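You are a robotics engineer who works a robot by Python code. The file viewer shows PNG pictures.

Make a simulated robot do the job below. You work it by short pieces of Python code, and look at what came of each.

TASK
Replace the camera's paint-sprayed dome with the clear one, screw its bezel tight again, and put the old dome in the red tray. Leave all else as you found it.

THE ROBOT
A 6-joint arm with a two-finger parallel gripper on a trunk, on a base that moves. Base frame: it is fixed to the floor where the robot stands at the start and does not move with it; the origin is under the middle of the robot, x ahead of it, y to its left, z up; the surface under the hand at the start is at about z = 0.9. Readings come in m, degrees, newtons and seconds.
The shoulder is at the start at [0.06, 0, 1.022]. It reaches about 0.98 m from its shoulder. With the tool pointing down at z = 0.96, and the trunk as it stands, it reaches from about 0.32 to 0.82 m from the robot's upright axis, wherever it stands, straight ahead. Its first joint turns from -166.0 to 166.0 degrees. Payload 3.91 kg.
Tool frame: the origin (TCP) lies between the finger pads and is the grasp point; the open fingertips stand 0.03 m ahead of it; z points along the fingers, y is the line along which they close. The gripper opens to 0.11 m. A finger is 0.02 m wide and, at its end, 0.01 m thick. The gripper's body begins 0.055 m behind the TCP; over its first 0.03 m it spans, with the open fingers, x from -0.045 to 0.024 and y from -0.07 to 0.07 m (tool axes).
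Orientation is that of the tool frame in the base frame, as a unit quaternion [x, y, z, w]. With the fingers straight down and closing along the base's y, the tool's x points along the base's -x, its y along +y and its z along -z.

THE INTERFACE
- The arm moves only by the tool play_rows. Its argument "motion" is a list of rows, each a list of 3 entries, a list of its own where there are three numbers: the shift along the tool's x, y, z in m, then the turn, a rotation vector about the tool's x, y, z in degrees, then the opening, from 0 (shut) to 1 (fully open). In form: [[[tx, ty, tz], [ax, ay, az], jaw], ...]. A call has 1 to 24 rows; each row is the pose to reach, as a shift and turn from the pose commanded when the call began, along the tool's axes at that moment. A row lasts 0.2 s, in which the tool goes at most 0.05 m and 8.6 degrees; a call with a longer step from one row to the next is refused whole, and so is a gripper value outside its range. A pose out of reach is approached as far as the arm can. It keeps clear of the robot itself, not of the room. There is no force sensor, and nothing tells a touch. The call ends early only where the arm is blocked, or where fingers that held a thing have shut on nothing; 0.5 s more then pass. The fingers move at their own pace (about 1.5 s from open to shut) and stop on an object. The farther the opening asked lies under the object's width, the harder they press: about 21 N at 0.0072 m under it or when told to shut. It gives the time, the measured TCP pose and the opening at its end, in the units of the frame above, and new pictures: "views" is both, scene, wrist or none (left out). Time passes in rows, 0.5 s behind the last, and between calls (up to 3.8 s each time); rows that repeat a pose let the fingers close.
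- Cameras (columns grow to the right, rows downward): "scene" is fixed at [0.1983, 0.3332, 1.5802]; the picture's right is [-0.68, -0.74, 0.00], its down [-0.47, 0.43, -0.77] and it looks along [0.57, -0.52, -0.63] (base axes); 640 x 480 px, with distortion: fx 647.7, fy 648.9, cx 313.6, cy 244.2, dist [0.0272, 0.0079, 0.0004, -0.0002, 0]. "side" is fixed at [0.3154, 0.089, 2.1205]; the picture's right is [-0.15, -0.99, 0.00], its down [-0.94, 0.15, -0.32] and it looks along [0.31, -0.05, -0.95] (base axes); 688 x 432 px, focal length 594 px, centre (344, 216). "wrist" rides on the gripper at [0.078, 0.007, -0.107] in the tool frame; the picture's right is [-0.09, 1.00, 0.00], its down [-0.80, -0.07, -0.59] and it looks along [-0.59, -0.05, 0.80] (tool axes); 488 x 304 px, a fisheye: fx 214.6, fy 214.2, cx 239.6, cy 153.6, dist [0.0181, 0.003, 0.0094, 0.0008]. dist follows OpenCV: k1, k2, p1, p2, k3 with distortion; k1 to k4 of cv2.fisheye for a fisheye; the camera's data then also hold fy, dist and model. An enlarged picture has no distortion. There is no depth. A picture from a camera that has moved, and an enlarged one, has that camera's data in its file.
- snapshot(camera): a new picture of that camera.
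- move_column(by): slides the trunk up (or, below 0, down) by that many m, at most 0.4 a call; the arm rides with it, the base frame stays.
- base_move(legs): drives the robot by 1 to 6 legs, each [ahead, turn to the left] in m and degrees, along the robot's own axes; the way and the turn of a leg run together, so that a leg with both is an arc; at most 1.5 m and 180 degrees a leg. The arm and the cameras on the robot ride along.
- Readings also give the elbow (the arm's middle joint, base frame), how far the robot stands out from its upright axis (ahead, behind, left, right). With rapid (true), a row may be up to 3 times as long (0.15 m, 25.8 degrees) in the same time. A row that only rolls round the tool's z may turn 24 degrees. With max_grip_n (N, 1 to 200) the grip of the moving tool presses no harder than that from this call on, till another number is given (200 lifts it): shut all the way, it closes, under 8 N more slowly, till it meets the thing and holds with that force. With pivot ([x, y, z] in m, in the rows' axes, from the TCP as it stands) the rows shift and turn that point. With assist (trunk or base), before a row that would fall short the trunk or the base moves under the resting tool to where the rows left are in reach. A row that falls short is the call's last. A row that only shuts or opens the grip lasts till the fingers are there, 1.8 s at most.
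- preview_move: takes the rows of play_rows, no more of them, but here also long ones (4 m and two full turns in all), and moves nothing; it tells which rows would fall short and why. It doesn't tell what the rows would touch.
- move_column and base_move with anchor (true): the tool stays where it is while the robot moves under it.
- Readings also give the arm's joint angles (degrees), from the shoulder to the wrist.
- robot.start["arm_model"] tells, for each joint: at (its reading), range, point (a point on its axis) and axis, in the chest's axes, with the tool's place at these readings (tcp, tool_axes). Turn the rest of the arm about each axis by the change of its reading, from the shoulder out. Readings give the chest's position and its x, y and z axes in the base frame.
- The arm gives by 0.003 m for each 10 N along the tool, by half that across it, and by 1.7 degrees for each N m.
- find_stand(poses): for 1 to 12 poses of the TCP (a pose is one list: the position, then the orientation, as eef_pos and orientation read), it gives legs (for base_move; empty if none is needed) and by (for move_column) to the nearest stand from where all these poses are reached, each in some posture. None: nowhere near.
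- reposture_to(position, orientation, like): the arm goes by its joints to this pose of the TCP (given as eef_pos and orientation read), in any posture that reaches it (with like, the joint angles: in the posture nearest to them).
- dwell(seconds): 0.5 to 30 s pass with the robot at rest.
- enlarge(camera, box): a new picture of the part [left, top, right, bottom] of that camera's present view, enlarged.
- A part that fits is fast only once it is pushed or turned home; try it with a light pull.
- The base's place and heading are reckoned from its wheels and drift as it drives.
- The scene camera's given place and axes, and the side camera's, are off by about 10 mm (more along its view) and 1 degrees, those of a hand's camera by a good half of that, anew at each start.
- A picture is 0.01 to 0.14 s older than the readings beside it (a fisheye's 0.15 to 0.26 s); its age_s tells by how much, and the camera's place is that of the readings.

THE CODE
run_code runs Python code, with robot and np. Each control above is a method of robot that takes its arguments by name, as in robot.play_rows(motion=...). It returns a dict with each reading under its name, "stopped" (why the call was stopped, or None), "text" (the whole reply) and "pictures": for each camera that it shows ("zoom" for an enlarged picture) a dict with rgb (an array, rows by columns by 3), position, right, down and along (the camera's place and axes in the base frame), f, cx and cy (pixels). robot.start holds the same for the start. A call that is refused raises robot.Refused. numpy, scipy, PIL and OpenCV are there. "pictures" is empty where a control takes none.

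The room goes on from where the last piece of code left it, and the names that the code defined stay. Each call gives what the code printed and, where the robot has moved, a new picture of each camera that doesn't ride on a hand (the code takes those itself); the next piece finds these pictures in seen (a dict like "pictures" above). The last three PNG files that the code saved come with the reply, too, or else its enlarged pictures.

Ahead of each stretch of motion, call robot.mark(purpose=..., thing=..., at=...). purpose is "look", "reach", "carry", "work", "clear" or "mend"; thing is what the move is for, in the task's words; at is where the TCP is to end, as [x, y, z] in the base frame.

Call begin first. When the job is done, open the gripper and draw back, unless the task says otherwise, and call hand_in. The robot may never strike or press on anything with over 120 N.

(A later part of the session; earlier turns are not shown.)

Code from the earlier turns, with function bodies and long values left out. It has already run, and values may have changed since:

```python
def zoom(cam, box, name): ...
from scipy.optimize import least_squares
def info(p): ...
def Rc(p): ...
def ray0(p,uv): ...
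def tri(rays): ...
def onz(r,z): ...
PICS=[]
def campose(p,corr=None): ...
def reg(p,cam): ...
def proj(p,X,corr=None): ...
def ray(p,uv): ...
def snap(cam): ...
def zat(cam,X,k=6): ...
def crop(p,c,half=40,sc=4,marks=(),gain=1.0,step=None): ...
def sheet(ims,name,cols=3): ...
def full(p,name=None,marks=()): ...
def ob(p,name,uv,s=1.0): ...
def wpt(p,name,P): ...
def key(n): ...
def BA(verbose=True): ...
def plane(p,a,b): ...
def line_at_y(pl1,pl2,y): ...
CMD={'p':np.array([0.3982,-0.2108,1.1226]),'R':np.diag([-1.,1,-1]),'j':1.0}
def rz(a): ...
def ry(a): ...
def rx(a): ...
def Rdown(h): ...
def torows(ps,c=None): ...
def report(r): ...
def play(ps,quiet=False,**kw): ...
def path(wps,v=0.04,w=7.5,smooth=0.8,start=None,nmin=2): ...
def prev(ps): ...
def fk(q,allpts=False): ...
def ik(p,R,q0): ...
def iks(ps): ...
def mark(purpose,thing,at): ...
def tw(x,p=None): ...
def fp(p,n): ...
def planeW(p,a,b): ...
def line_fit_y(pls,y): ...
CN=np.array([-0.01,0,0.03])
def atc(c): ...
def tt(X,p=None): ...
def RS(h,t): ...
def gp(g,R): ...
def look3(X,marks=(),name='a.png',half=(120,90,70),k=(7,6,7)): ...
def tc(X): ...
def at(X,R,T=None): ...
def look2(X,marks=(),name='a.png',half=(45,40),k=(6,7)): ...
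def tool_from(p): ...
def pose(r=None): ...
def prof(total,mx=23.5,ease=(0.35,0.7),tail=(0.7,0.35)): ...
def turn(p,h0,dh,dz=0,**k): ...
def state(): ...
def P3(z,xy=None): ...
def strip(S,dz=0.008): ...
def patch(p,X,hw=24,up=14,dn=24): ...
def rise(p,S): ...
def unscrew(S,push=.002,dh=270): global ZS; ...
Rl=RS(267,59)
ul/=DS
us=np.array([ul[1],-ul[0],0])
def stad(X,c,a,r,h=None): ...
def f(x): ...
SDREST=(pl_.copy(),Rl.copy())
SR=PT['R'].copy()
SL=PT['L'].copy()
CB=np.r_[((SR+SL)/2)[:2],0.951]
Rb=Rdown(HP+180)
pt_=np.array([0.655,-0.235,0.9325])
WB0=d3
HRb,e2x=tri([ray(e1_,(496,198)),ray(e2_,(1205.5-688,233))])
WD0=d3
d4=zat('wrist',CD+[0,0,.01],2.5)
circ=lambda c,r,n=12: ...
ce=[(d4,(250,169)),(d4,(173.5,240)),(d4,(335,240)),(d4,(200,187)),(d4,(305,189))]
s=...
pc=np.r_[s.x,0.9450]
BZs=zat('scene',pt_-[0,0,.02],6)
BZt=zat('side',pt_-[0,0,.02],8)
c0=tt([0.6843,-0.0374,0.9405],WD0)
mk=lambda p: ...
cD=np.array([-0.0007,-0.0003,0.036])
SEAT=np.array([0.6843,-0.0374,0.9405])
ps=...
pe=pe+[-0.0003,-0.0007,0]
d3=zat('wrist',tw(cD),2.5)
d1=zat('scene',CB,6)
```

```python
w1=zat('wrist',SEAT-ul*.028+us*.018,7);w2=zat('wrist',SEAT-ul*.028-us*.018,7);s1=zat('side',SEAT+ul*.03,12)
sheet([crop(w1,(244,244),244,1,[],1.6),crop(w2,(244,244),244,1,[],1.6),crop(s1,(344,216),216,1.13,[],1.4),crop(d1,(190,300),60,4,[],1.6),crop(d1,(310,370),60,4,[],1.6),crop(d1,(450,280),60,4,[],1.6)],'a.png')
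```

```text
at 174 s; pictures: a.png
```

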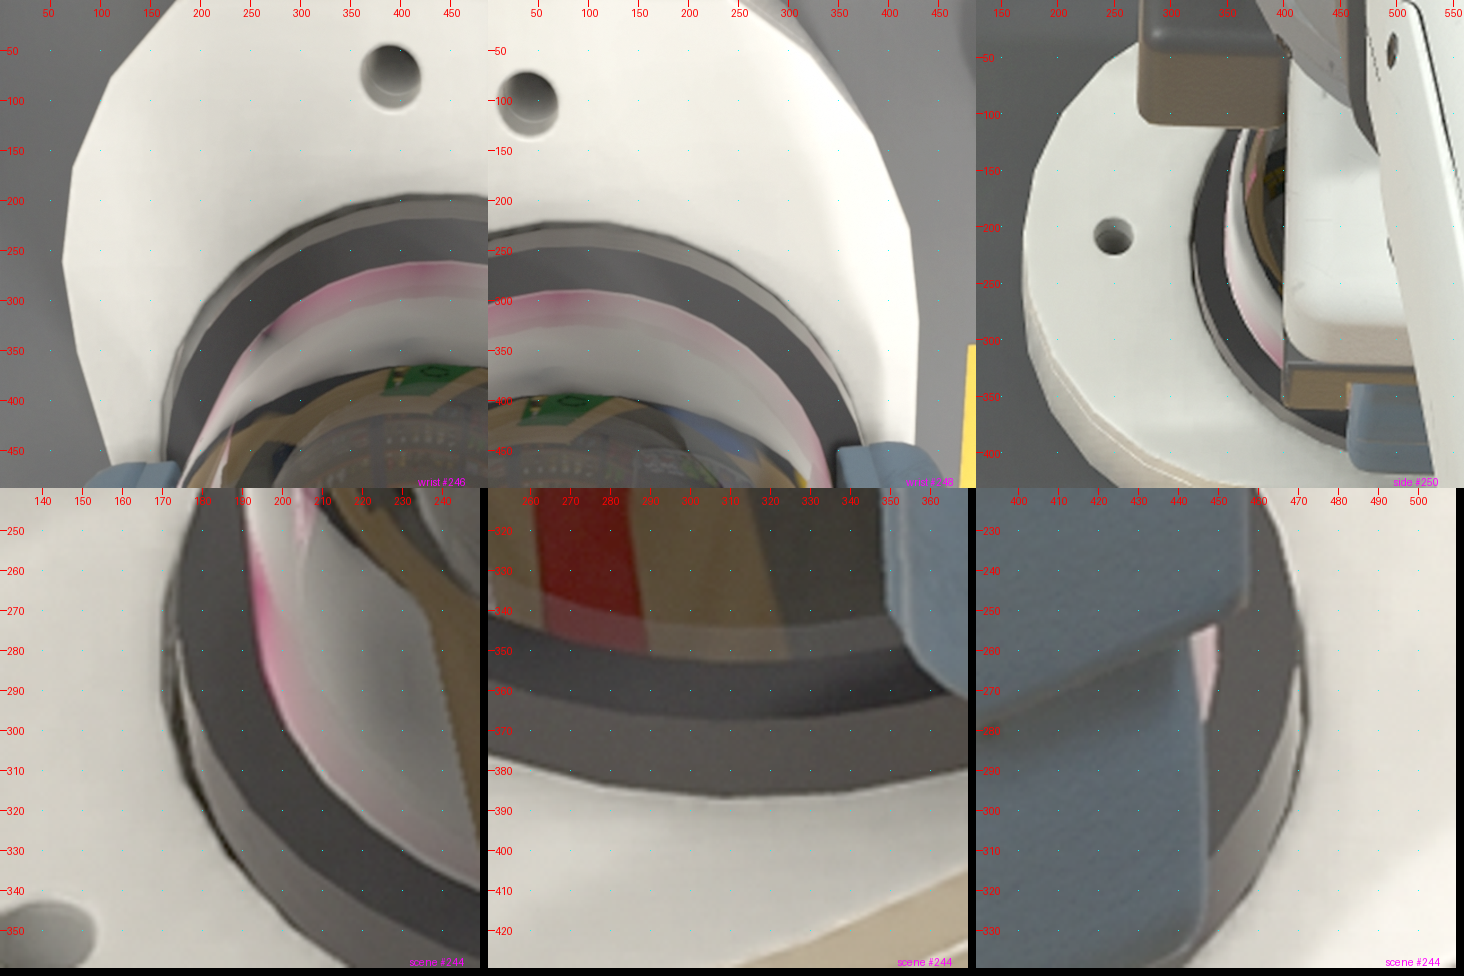

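```python
mark('work','clear dome',pe+[.0007,0,0])
r=play([(pe+[0.0002,0,.003],Rb,0),(pe+[0.0008,0,.0042],Rb,0),(pe+[0.0008,0,.003],Rb,0),(pe+[0.0007,0,0],Rb,0),(pe+[0.0007,0,-.003],Rb,0),(pe+[0.0007,0,-.003],Rb,0)]);state()
d3=zat('wrist',tw(cD),2.5);d1=zat('scene',CB,6)
sheet([crop(d3,(250,220),150,2.2,[],1.4),crop(d1,(320,270),180,1.8,[],1.4)],'a.png')
```

```text
t 175.6 pos [ 0.6841 -0.0389  0.9747] err mm [-0.2  0.3  1.2] rot [ 0.06 -0.25  0.12] w 0.0566 J [3.6, 38.3, 0.0, 78.4, 0.1, 63.1, -82.4] stopped None
cam-derived err mm [0.8 2.  1.4] [ 0.18 -0.14  0.01] p [ 0.6851 -0.0372  0.9749]
at 176 s; pictures: scene, side, a.png
```

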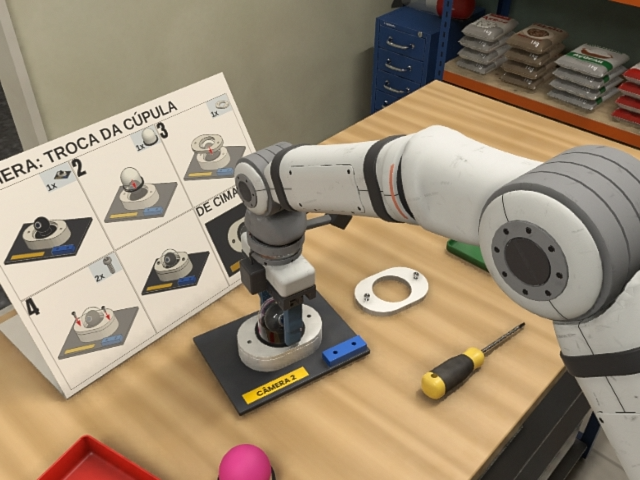

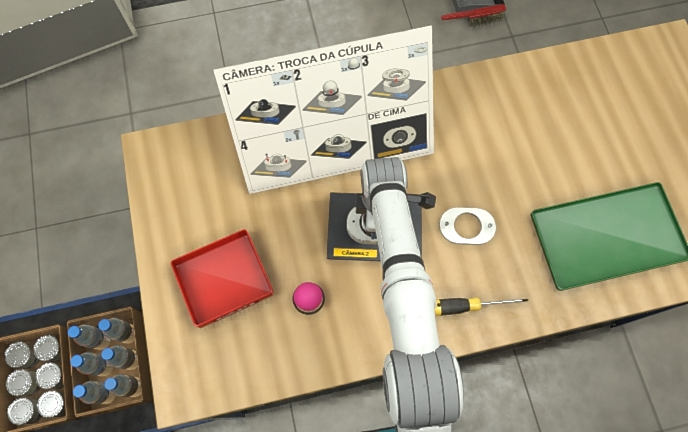

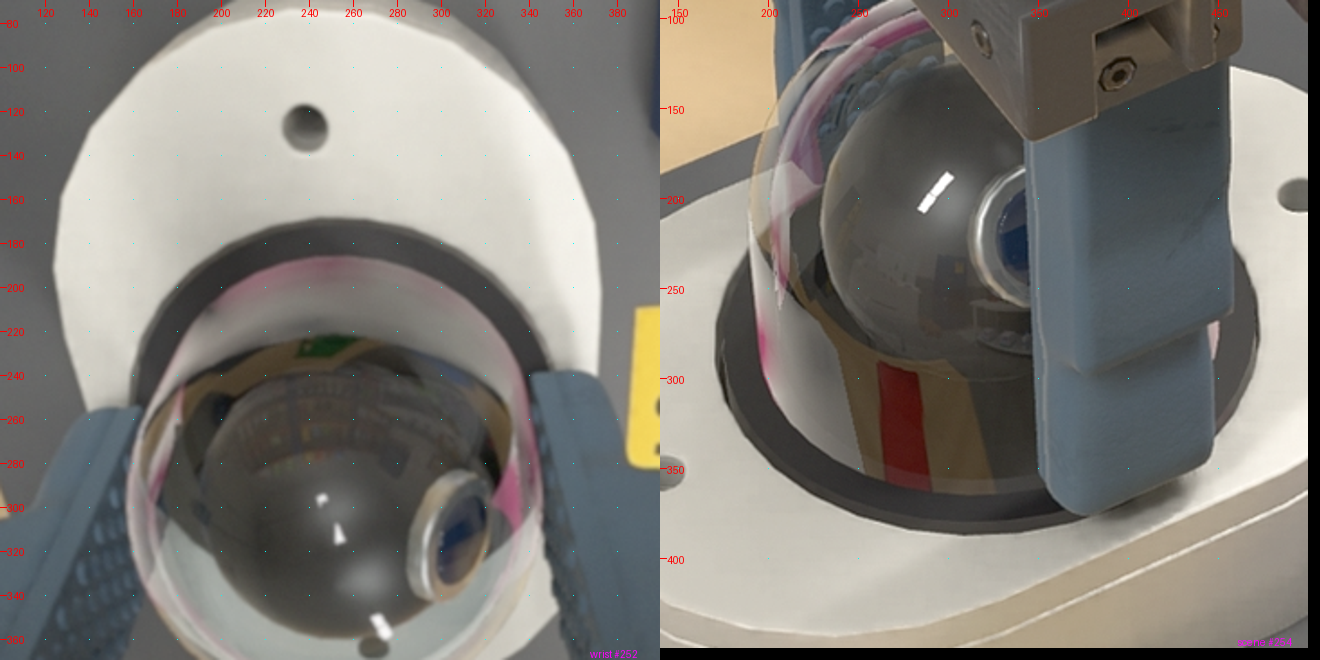

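```python
o=PICS[208]
sheet([crop(o,(210,320),70,3.4,[],2.0),crop(o,(310,360),70,3.4,[],2.0),crop(o,(250,130),70,3.4,[],1.3),crop(d1,(210,320),70,3.4,[],2.0),crop(d1,(310,360),70,3.4,[],2.0),crop(d1,(250,130),70,3.4,[],1.3)],'a.png')
print(o['cx'],o['cy'],d1['cx'],d1['cy'])
```

```text
523.9 -230.3 523.9 -230.3
at 176 s; pictures: a.png
```

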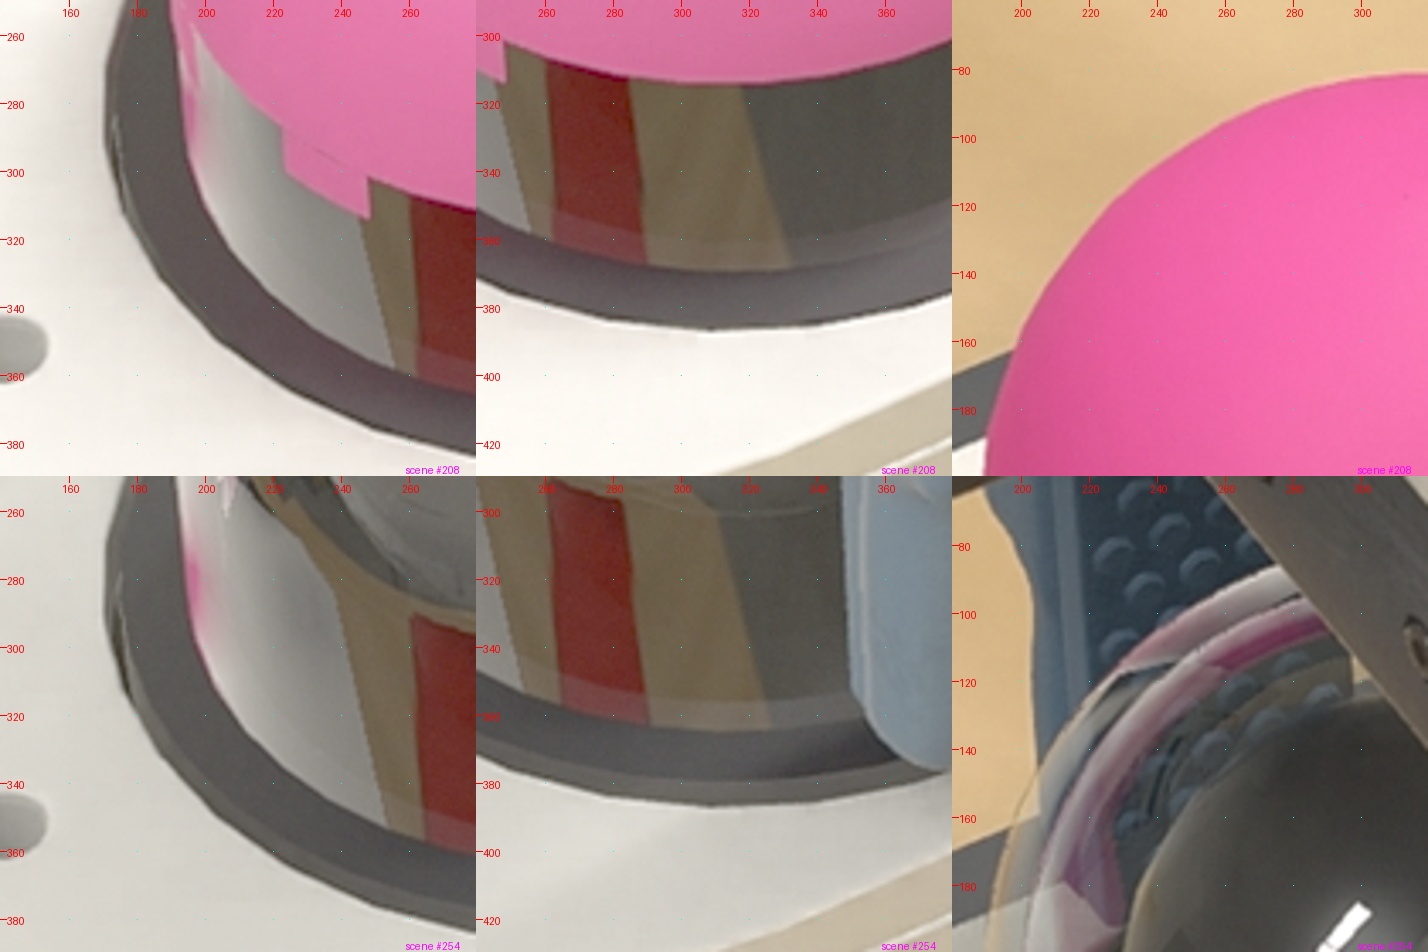

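```python
mark('clear','clear dome',CMD['p']+[0,0,.06])
r=play([(CMD['p']+[-0.0003,0,-.001],Rb,0),(CMD['p']+[-0.0003,0,-.001],Rb,0.66)]);state()
d1=zat('scene',CB,6);d3=zat('wrist',tw(cD),2.5)
sheet([crop(d1,(210,320),70,3.4,[],2.0),crop(d1,(310,360),70,3.4,[],2.0),crop(d3,(250,220),120,2,[],1.4)],'a.png')
sheet([full(BZs),full(BZt)],'b.png')
```

```text
t 176.4 pos [ 0.6839 -0.039   0.9726] err mm [-0.1  0.2  0.1] rot [-0.03 -0.32  0.12] w 0.0728 J [3.6, 38.3, 0.0, 78.7, 0.0, 62.7, -82.3] stopped None
cam-derived err mm [ 0.9  0.4 -0.1] [ 0.02 -0.35  0.11] p [ 0.6848 -0.0389  0.9724]
at 176 s; pictures: scene, side, a.png, b.png
```

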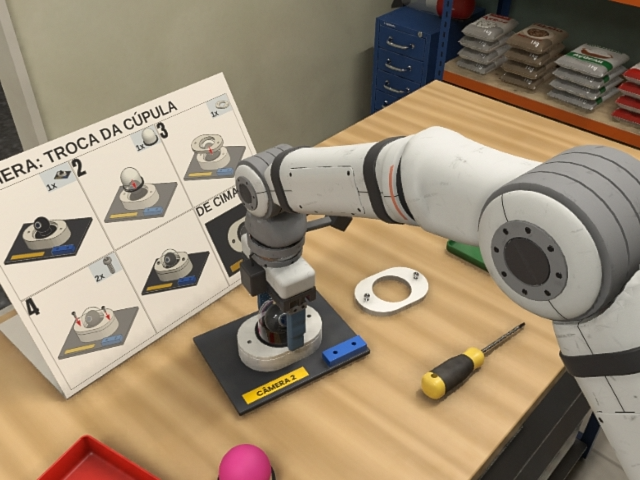

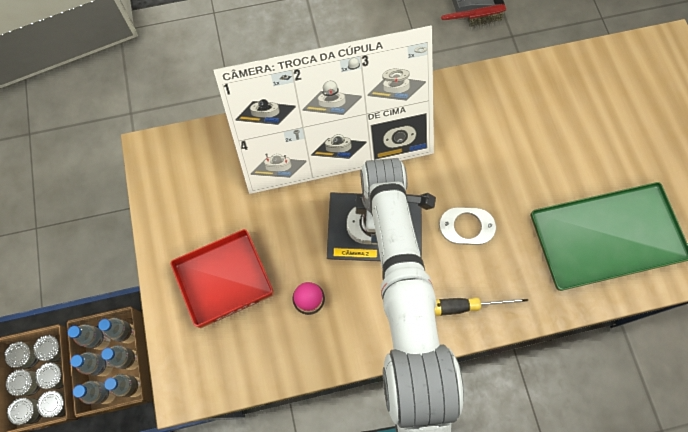

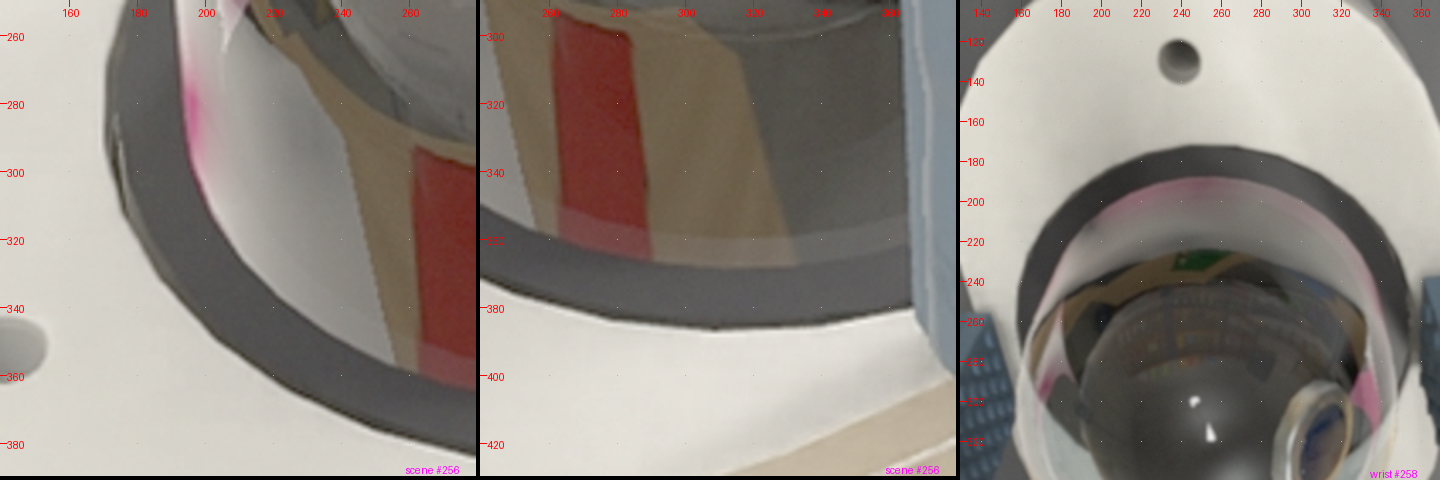

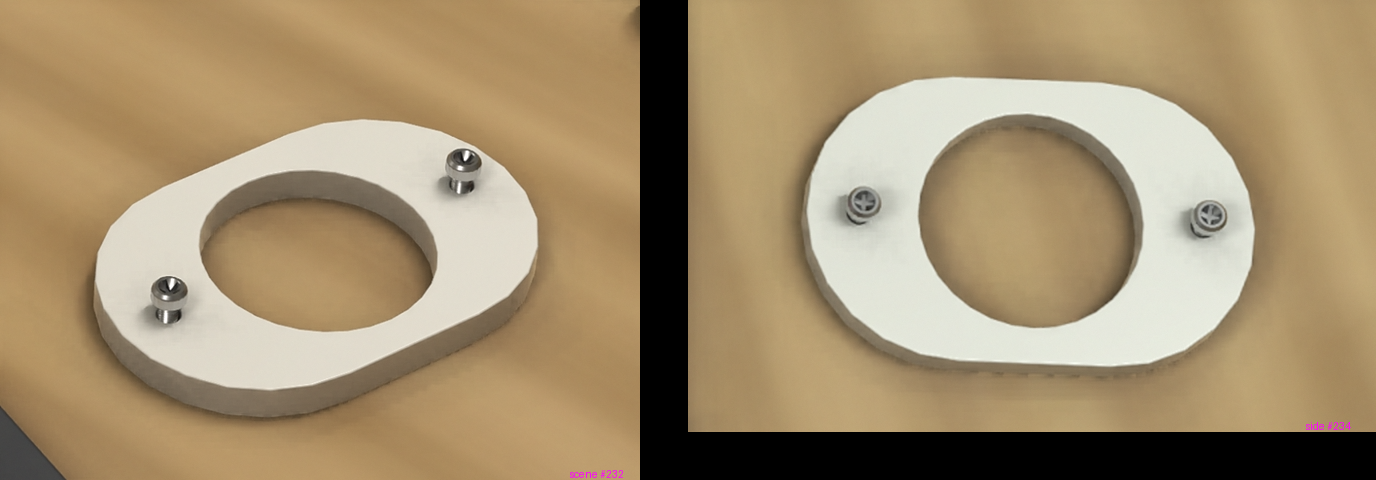

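```python
bl=tri([ray(BZs,(169,285.5)),ray(BZt,(864-688,200))]);br=tri([ray(BZs,(464,157.5)),ray(BZt,(1211-688,214))]);print(bl,br,(bl[0]+br[0])/2,np.degrees(np.arctan2(*(bl[0]-br[0])[[1,0]])))
p2_=pt_+[0,-0.0003,-.0003]
ps=path([(CMD['p']+[0,0,.068],Rb,.72,0.022),(p2_+[0.012,0.09,.105],Rb,.86),(p2_+[0,0,.035],Rb,.90),(p2_,Rb,.83,0.014)],smooth=0.8)
play(ps[:3],quiet=True)
mark('reach','bezel',p2_)
r=play(ps[3:]+[(p2_,Rb,0)],max_grip_n=200);state()
d3=zat('wrist',tw(tt(pt_-[0,0.02,.025],WB0)),2.5);d1=zat('scene',CB,6)
sheet([crop(WB0,(275,300),170,1.8),crop(d3,(275,300),170,1.8),full(d1)],'a.png');print(WB0['cx'],WB0['cy'],d3['cx'],d3['cy'])
```

```text
(array([ 0.6647, -0.1894,  0.9194]), [0.02, 0.02]) (array([ 0.6463, -0.2797,  0.9192]), [0.01, 0.01]) [ 0.6555 -0.2345  0.9193] 78.42265771184461
t 181.2 pos [ 0.6547 -0.235   0.9328] err mm [-0.3  0.3  0.6] rot [-0.15  0.18  0.28] w 0.0789 J [21.5, 42.9, 0.0, 77.0, -0.1, 60.1, -100.2] stopped None
cam-derived err mm [-0.9  0.9  0.2] [0.01 0.07 0.17] p [ 0.6541 -0.2344  0.9324]
310.7 377.4 310.7 377.4
at 181 s; pictures: scene, side, a.png
```

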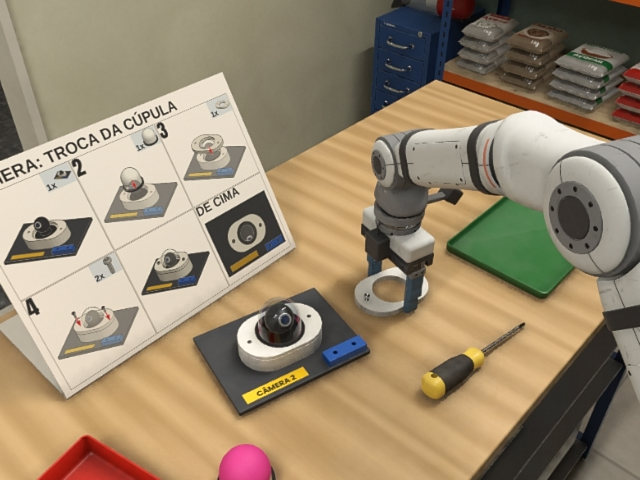

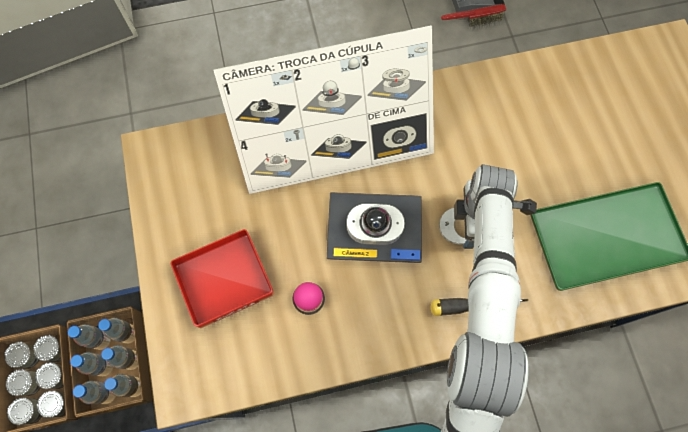

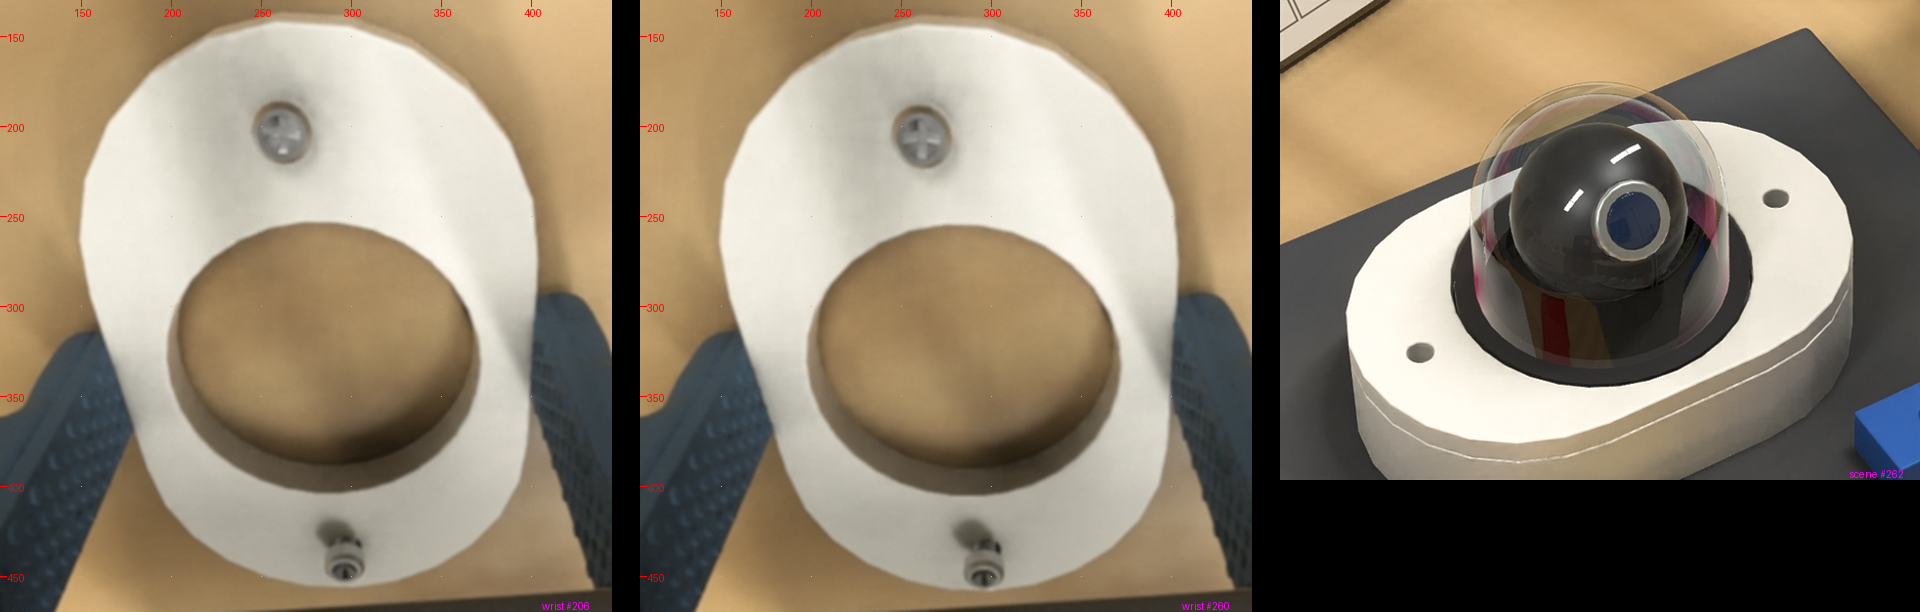

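```python
pb2=np.array([0.6843,-0.0377,0.9735])
mark('carry','bezel',pb2)
ps=path([(p2_+[0,0,.03],Rb,0,0.014),(p2_+[0.005,0.04,.115],Rb,0,0.03),(pb2+[0,0,.088],Rb,0,0.034),(pb2+[0,0,.045],Rb,0,0.016),(pb2+[0,0,.009],Rb,0,0.009)],smooth=0.8)
r=play(ps+ps[-1:]);state()
def screws(dz,name='a.png'):
    X=[SL+[0,0,dz],SR+[0,0,dz]]
    P=[zat('scene',X[0],6),zat('side',X[0],7),zat('scene',X[1],6),zat('wrist',X[1],5)]
    sheet([crop(p,proj(p,x),h,220/h,[proj(p,x)]) for p,x,h in zip(P,[X[0],X[0],X[1],X[1]],[40,35,40,60])],name,4);return P
c1=screws(.009)
d1=zat('scene',CB+[0,0,.005],5);d3=zat('wrist',SR,3);d2=zat('side',CB,7)
sheet([full(d1),full(d2),full(d3)],'b.png',3)
```

```text
t 185.5 pos [ 0.6849 -0.0376  0.9827] err mm [0.6 0.1 0.2] rot [-0.15  0.18  0.28] w 0.0789 J [3.4, 38.1, 0.0, 77.6, -0.1, 64.5, -82.1] stopped None
cam-derived err mm [-0.1  1.7  1.2] [-0.01  0.16  0.19] p [ 0.6842 -0.036   0.9837]
at 186 s; pictures: scene, side, a.png
```

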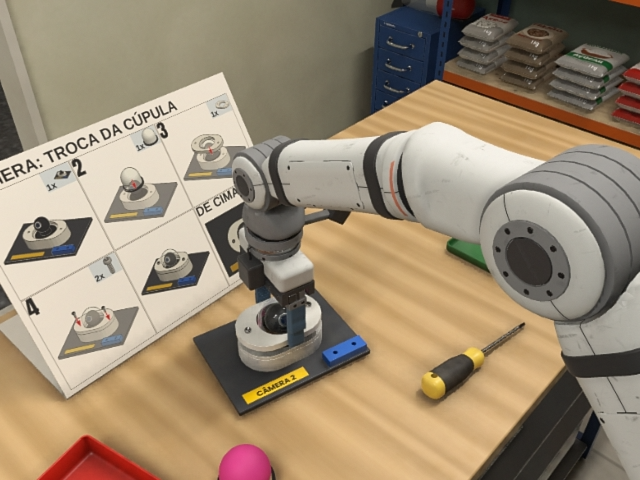

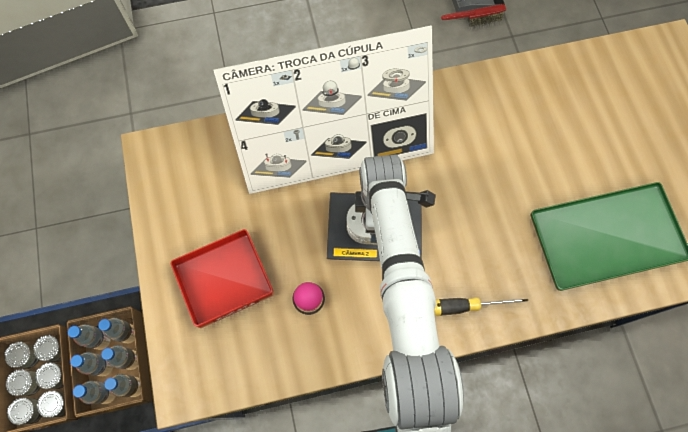

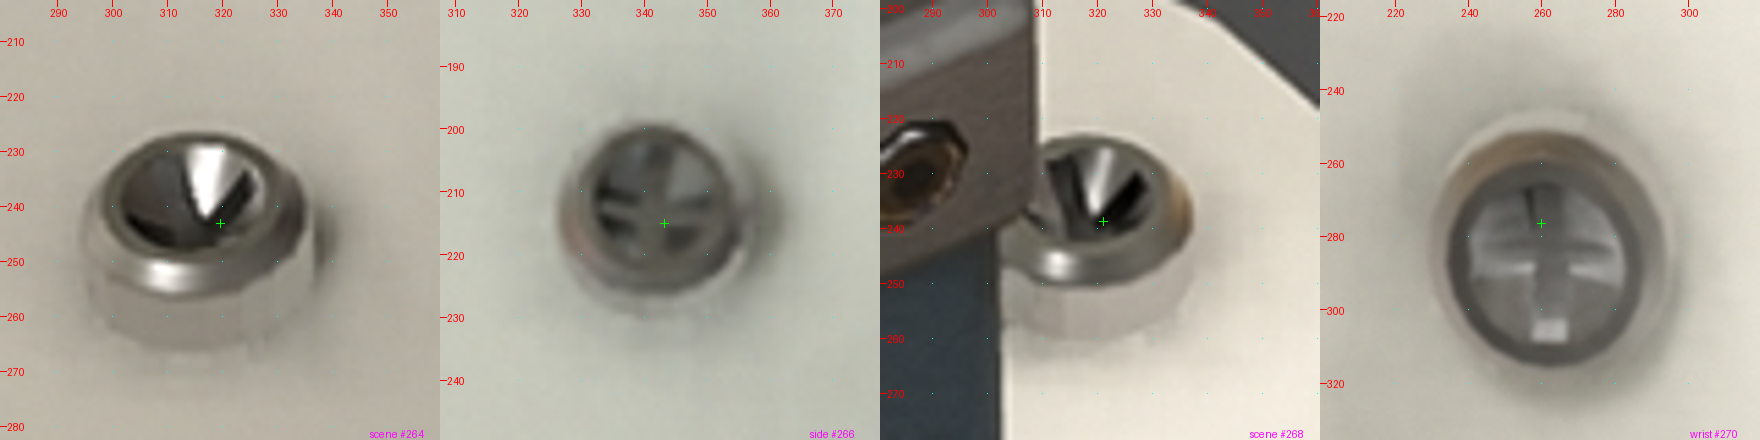

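```python
a=tri([ray(c1[0],(315,237.7)),ray(c1[1],(341,211.3))]);b=tri([ray(c1[2],(317.5,233.7)),ray(c1[3],(261.3,287))])
print((a[0]-SL)*1000,a[1],(b[0]-SR)*1000,b[1], (onz(ray(c1[2],(317.5,233.7)),a[0][2])-SR)*1000)
off=((a[0]-SL)+(b[0]-SR))[:2]/2;print(off)
pb2[:2]-=off
r=play([(pb2+[0,0,z],Rb,0) for z in(.008,.006,.004,.002,0,-.0012,-.0012)]);state()
c1=screws(.0044)
d1=zat('scene',CB+[0,0,.005],5);d3=zat('wrist',SR,3);d2=zat('side',CB,7)
sheet([full(d1),full(d2),full(d3)],'c.png',2)
```

```text
[ 0.7295  0.5684 10.5587] [0.01, 0.01] [ 0.0369  0.9561 11.1402] [0.09, 0.09] [ 0.5256  0.6316 10.6237]
[0.0004 0.0008]
t 187.1 pos [ 0.6851 -0.0382  0.9724] err mm [1.2 0.3 0.1] rot [-0.15  0.18  0.28] w 0.0789 J [3.4, 38.5, 0.0, 78.3, -0.1, 63.3, -82.2] stopped None
cam-derived err mm [0.2 0.7 0.8] [-0.13  0.16  0.21] p [ 0.6841 -0.0378  0.9731]
at 187 s; pictures: scene, side, a.png, c.png
```

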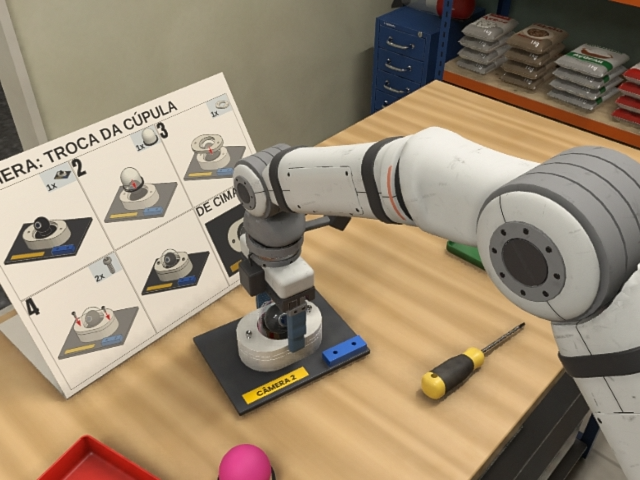

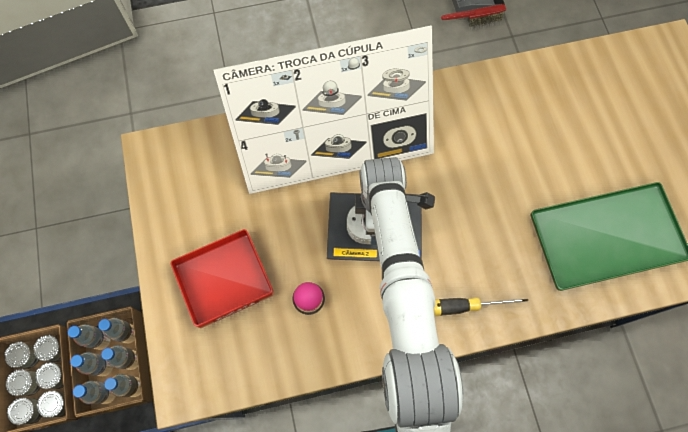

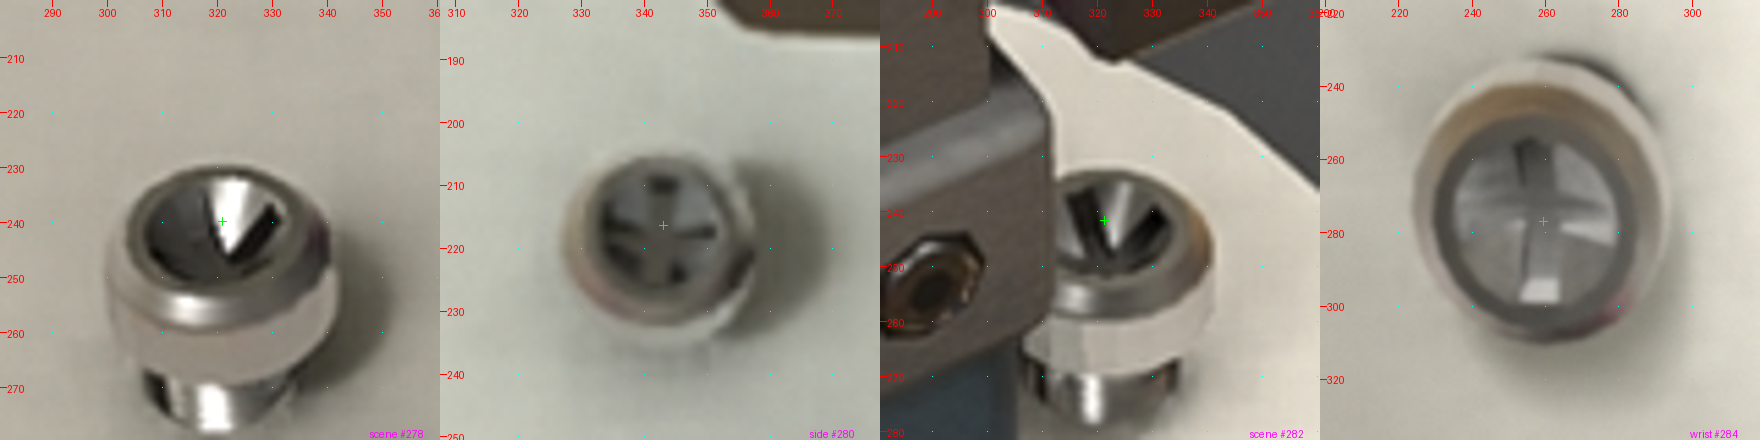

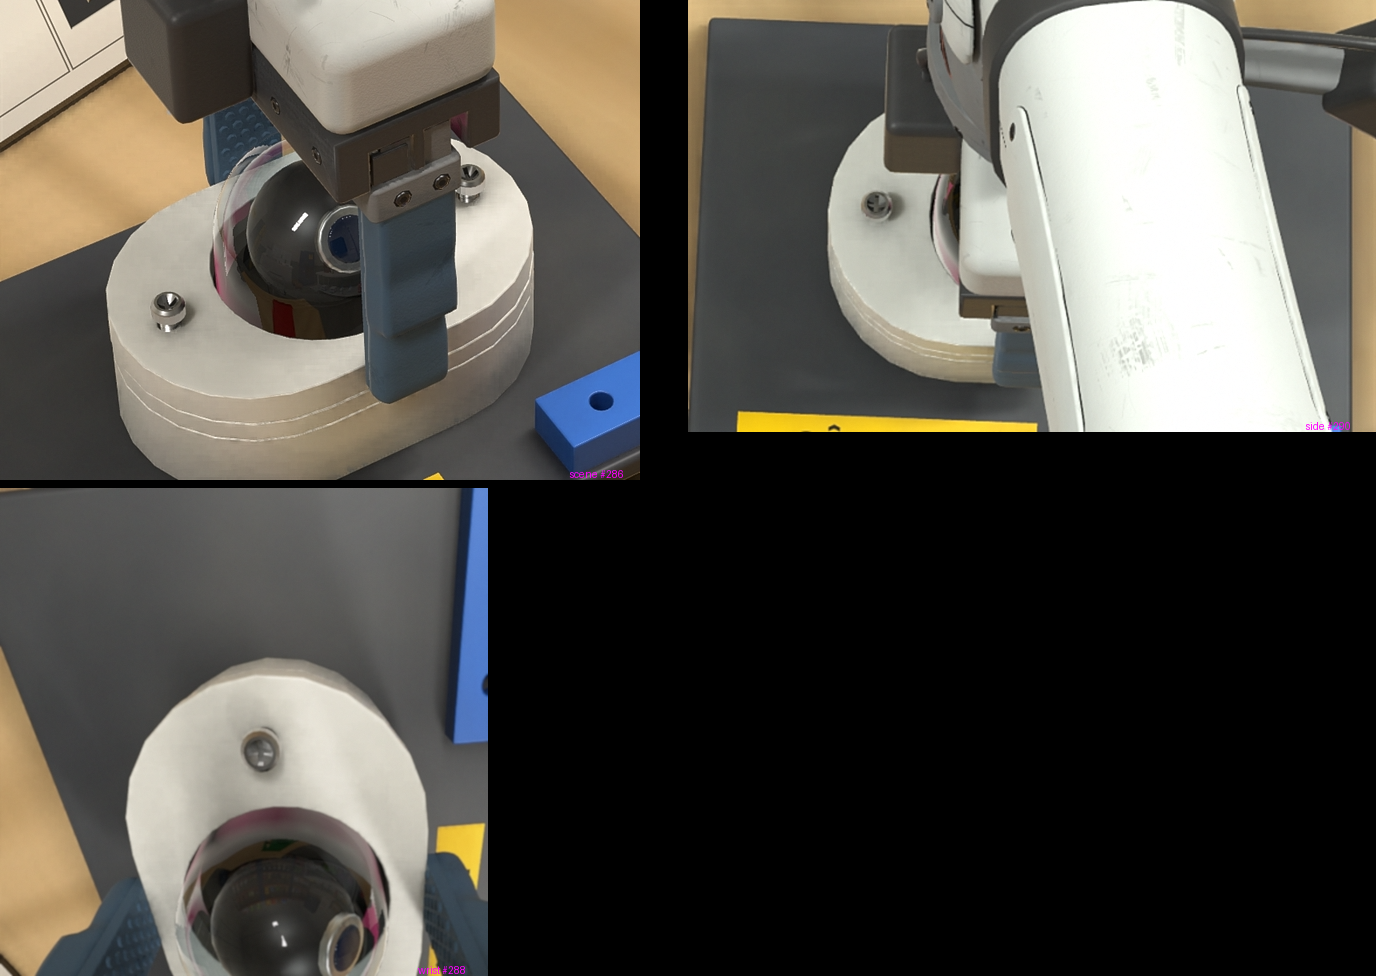

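```python
d1=zat('scene',[.484,-.22,.912],4.5);d2=zat('side',[.484,-.22,.912],6)
sheet([full(d1),full(d2)],'a.png',2)
```

```text
at 187 s; pictures: a.png
```

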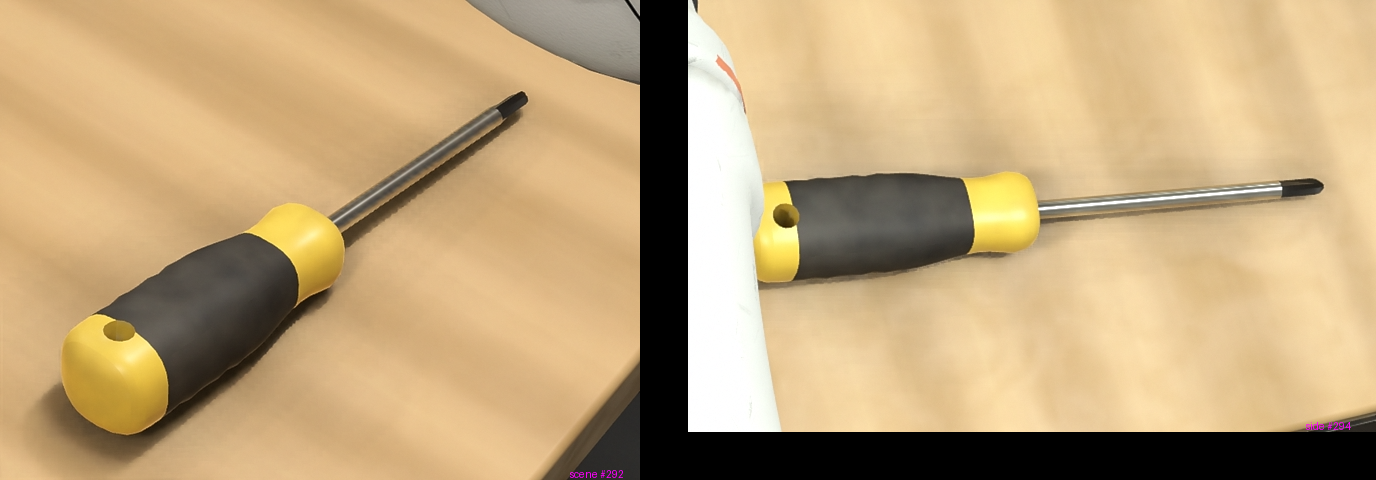

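```python
T1=tri([ray(d1,(527,95)),ray(d2,(1323-688,185.5))]);T2=tri([ray(d1,(119,331)),ray(d2,(786-688,216))]);print(T1,T2)
hd=np.degrees(np.arctan2(*(T1[0]-T2[0])[[1,0]]))%360;mid=onz(ray(d2,(880-688,223)),.9155);print(hd,mid,SDREST[0]+Rl@[0,0,.02])
Rl=RS(267,60)
pg=np.array([mid[0]+(-0.1745-mid[1])*0.052,-0.1745,0.9040])-Rl@CN;print(pg,SDREST[0])
mark('clear','bezel',pb2+[0,0,.065])
play([(pb2+[0,0,-.0007],Rb,0.84)],quiet=True)
R2=RS(263,25)
ps=path([(pb2+[0,0,.068],Rb,.86,0.02),(np.array([0.60,-0.07,1.055]),R2,0.7),(pg+[0,0.018,0.04],Rl,0.5),(pg,Rl,0.42,0.012)],smooth=0.8)
play(ps[:3],quiet=True)
mark('reach','screwdriver',pg)
r=play(ps[3:]+[(pg,Rl,0)]);state()
d2=zat('side',tw([0.02,0,.07]),5);d3=zat('wrist',tw([0.02,0,.06]),2.5);e2_=zat('side',CB,8);e1_=zat('scene',CB,6)
sheet([full(d2),full(d3),full(e2_),full(e1_)],'a.png',2)
```

```text
(array([ 0.4783, -0.3227,  0.9062]), [0.34, 0.34]) (array([ 0.4943, -0.1332,  0.9313]), [0.12, 0.12])
265.1710292173002 [ 0.4891 -0.1673  0.9155] [ 0.486  -0.1704  0.9185]
[ 0.4898 -0.1535  0.9277] [ 0.4869 -0.1533  0.9288]
t 192.9 pos [ 0.4903 -0.1537  0.9284] err mm [ 0.5 -0.2  0.7] rot [-0.21 -0.06  0.14] w 0.0331 J [-3.1, 31.4, 0.0, 122.0, -70.4, 66.2, -29.2] stopped None
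cam-derived err mm [ 0.4  0.2 -0.5] [-0.06  0.12 -0.07] p [ 0.4903 -0.1534  0.9272]
at 193 s; pictures: scene, side, a.png
```

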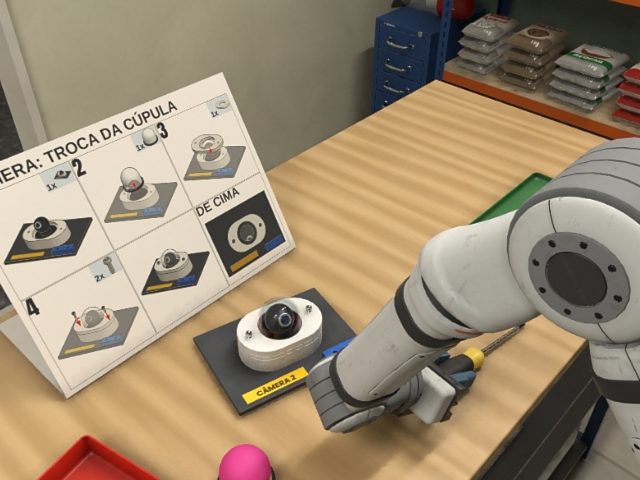

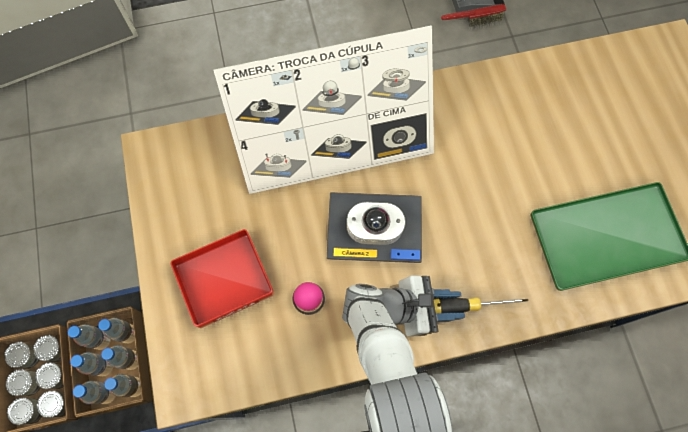

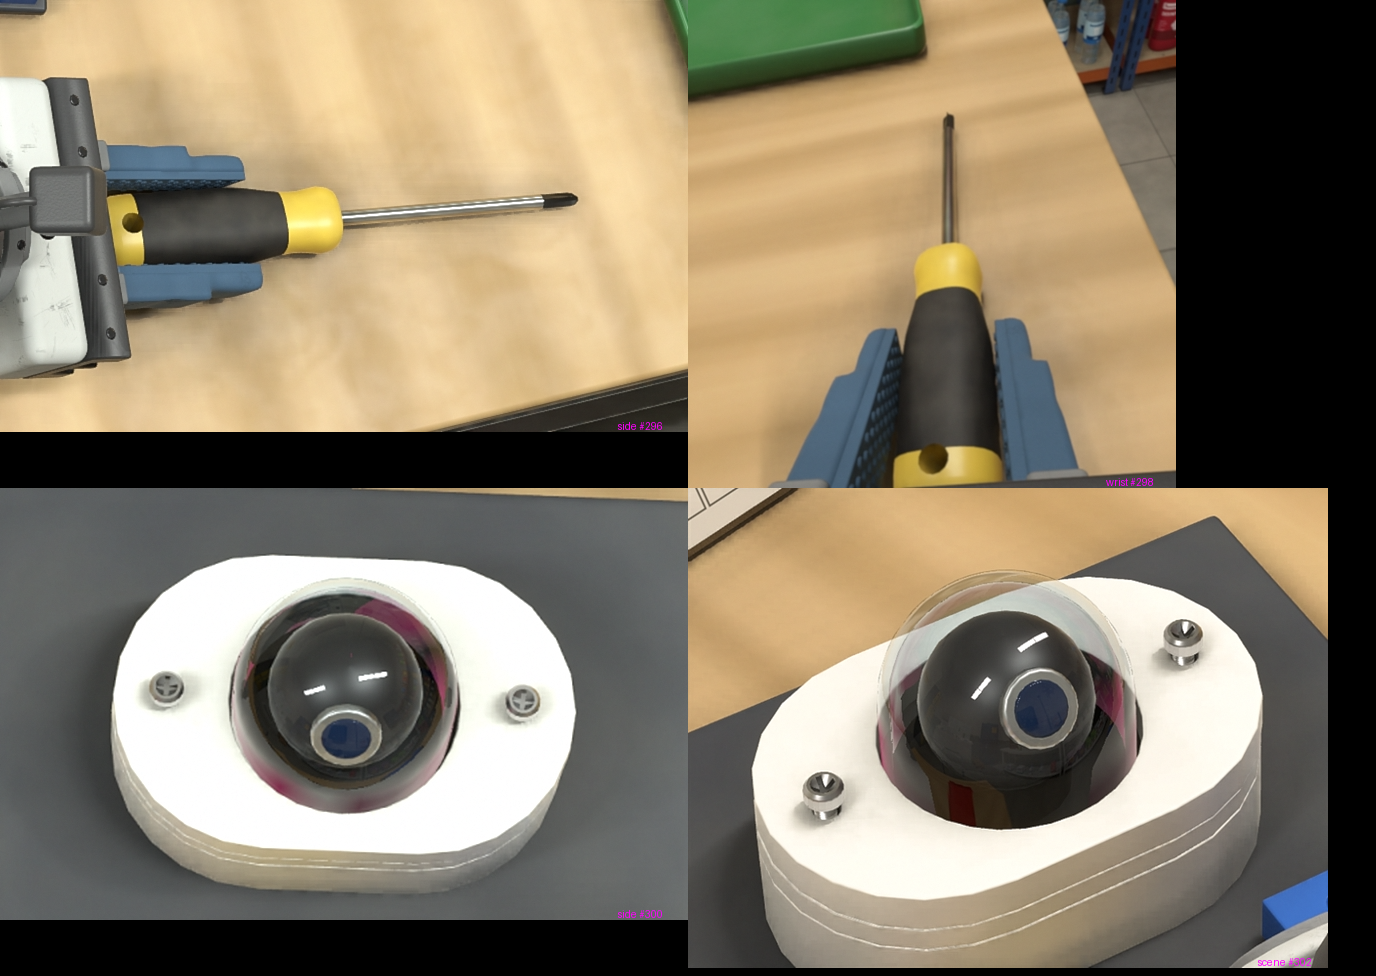

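```python
Xt,e=tri([ray(d2,(578,199)),ray(d3,(948.5-688,114))]);print(Xt,e,tt(Xt))
TIP=tt(onz(ray(d2,(578,199)),.9062));print(TIP)
SRu=SR+[0,0,.004];SLu=SL+[0,0,.004]
R5=RS(244,-26.7);R2=RS(258,20)
GP=np.array([0,0,0.02]);g0=CMD['p']+CMD['R']@GP
ps=path([(gp(g0+[0.003,0.003,.035],Rl),Rl,0,0.02),(gp([0.56,-0.13,1.10],R2),R2,0),(at(SRu+[-.004,-.003,.05],R5),R5,0),(at(SRu+[0,0,.011],R5),R5,0,.015)],w=8.0)
print(np.round(iks(ps),0)[::3]);print(np.array([p+R@TIP for p,R,_ in ps]))
sheet([crop(e2_,proj(e2_,SLu),30,8),crop(e2_,proj(e2_,SRu),30,8)],'a.png')
```

```text
[ 0.4782 -0.323   0.9052] [0.16, 0.16] [0.0659 0.0029 0.1583]
[0.0665 0.0029 0.1575]
[[ -3.  31.  -0. 122. -70.  66. -29.]
 [ -2.  23.  -0. 117. -59.  66. -45.]
 [  4.  17.  -0.  99. -30.  70. -71.]
 [ 10.  20.  -0.  82.  -6.  77. -82.]
 [ 16.  26.  -0.  70.  18.  81. -85.]
 [ 17.  29.  -0.  70.  27.  78. -86.]]
[[ 0.4783 -0.3227  0.9088]
 [ 0.4795 -0.3215  0.9225]
 [ 0.4827 -0.3182  0.9395]
 [ 0.4905 -0.3093  0.9494]
 [ 0.5001 -0.2959  0.9578]
 [ 0.5105 -0.2795  0.9675]
 [ 0.5215 -0.2603  0.9789]
 [ 0.5343 -0.2389  0.989 ]
 [ 0.5521 -0.2165  0.9893]
 [ 0.5727 -0.1928  0.9871]
 [ 0.5946 -0.1679  0.9876]
 [ 0.6176 -0.1422  0.991 ]
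 [ 0.6417 -0.1161  0.9973]
 [ 0.6637 -0.093   1.0035]
 [ 0.6723 -0.0846  0.9963]
 [ 0.6739 -0.0833  0.9817]
 [ 0.675  -0.0825  0.9714]
 [ 0.6752 -0.0824  0.9697]]
at 193 s; pictures: a.png
```

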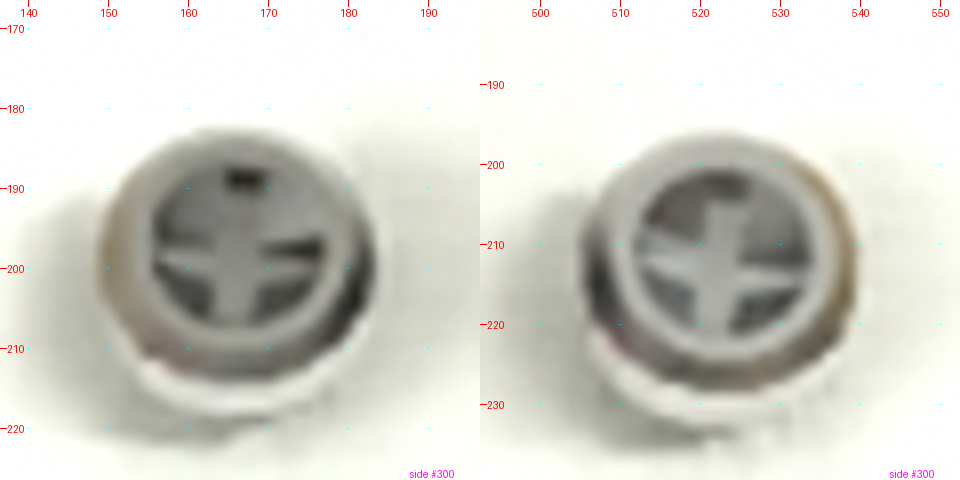

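```python
R5=RS(247,-26.7)
ps=path([(gp(g0+[0.003,0.003,.035],Rl),Rl,0,0.02),(gp([0.56,-0.13,1.10],R2),R2,0),(at(SRu+[-.004,-.003,.05],R5),R5,0),(at(SRu+[0,0,.008],R5),R5,0,.014)],w=8.0)
mark('carry','screwdriver',at(SRu-[0,0,.003],R5))
r=play(ps+ps[-1:]);state()
c1=look3(SRu+[0,0,.004],[SRu,SRu+[0,0,.008]],half=(70,50,45))
```

```text
t 197.1 pos [ 0.6737 -0.0937  1.1366] err mm [ 0.3  0.2 -0.7] rot [ 0.09  0.02 -0.13] w 0.0331 J [17.1, 30.2, 0.0, 70.1, 27.1, 78.1, -89.4] stopped None
cam-derived err mm [-0.4  0.4  0.1] [-0.06  0.03 -0.06] p [ 0.673  -0.0936  1.1374]
at 197 s; pictures: scene, side, a.png
```

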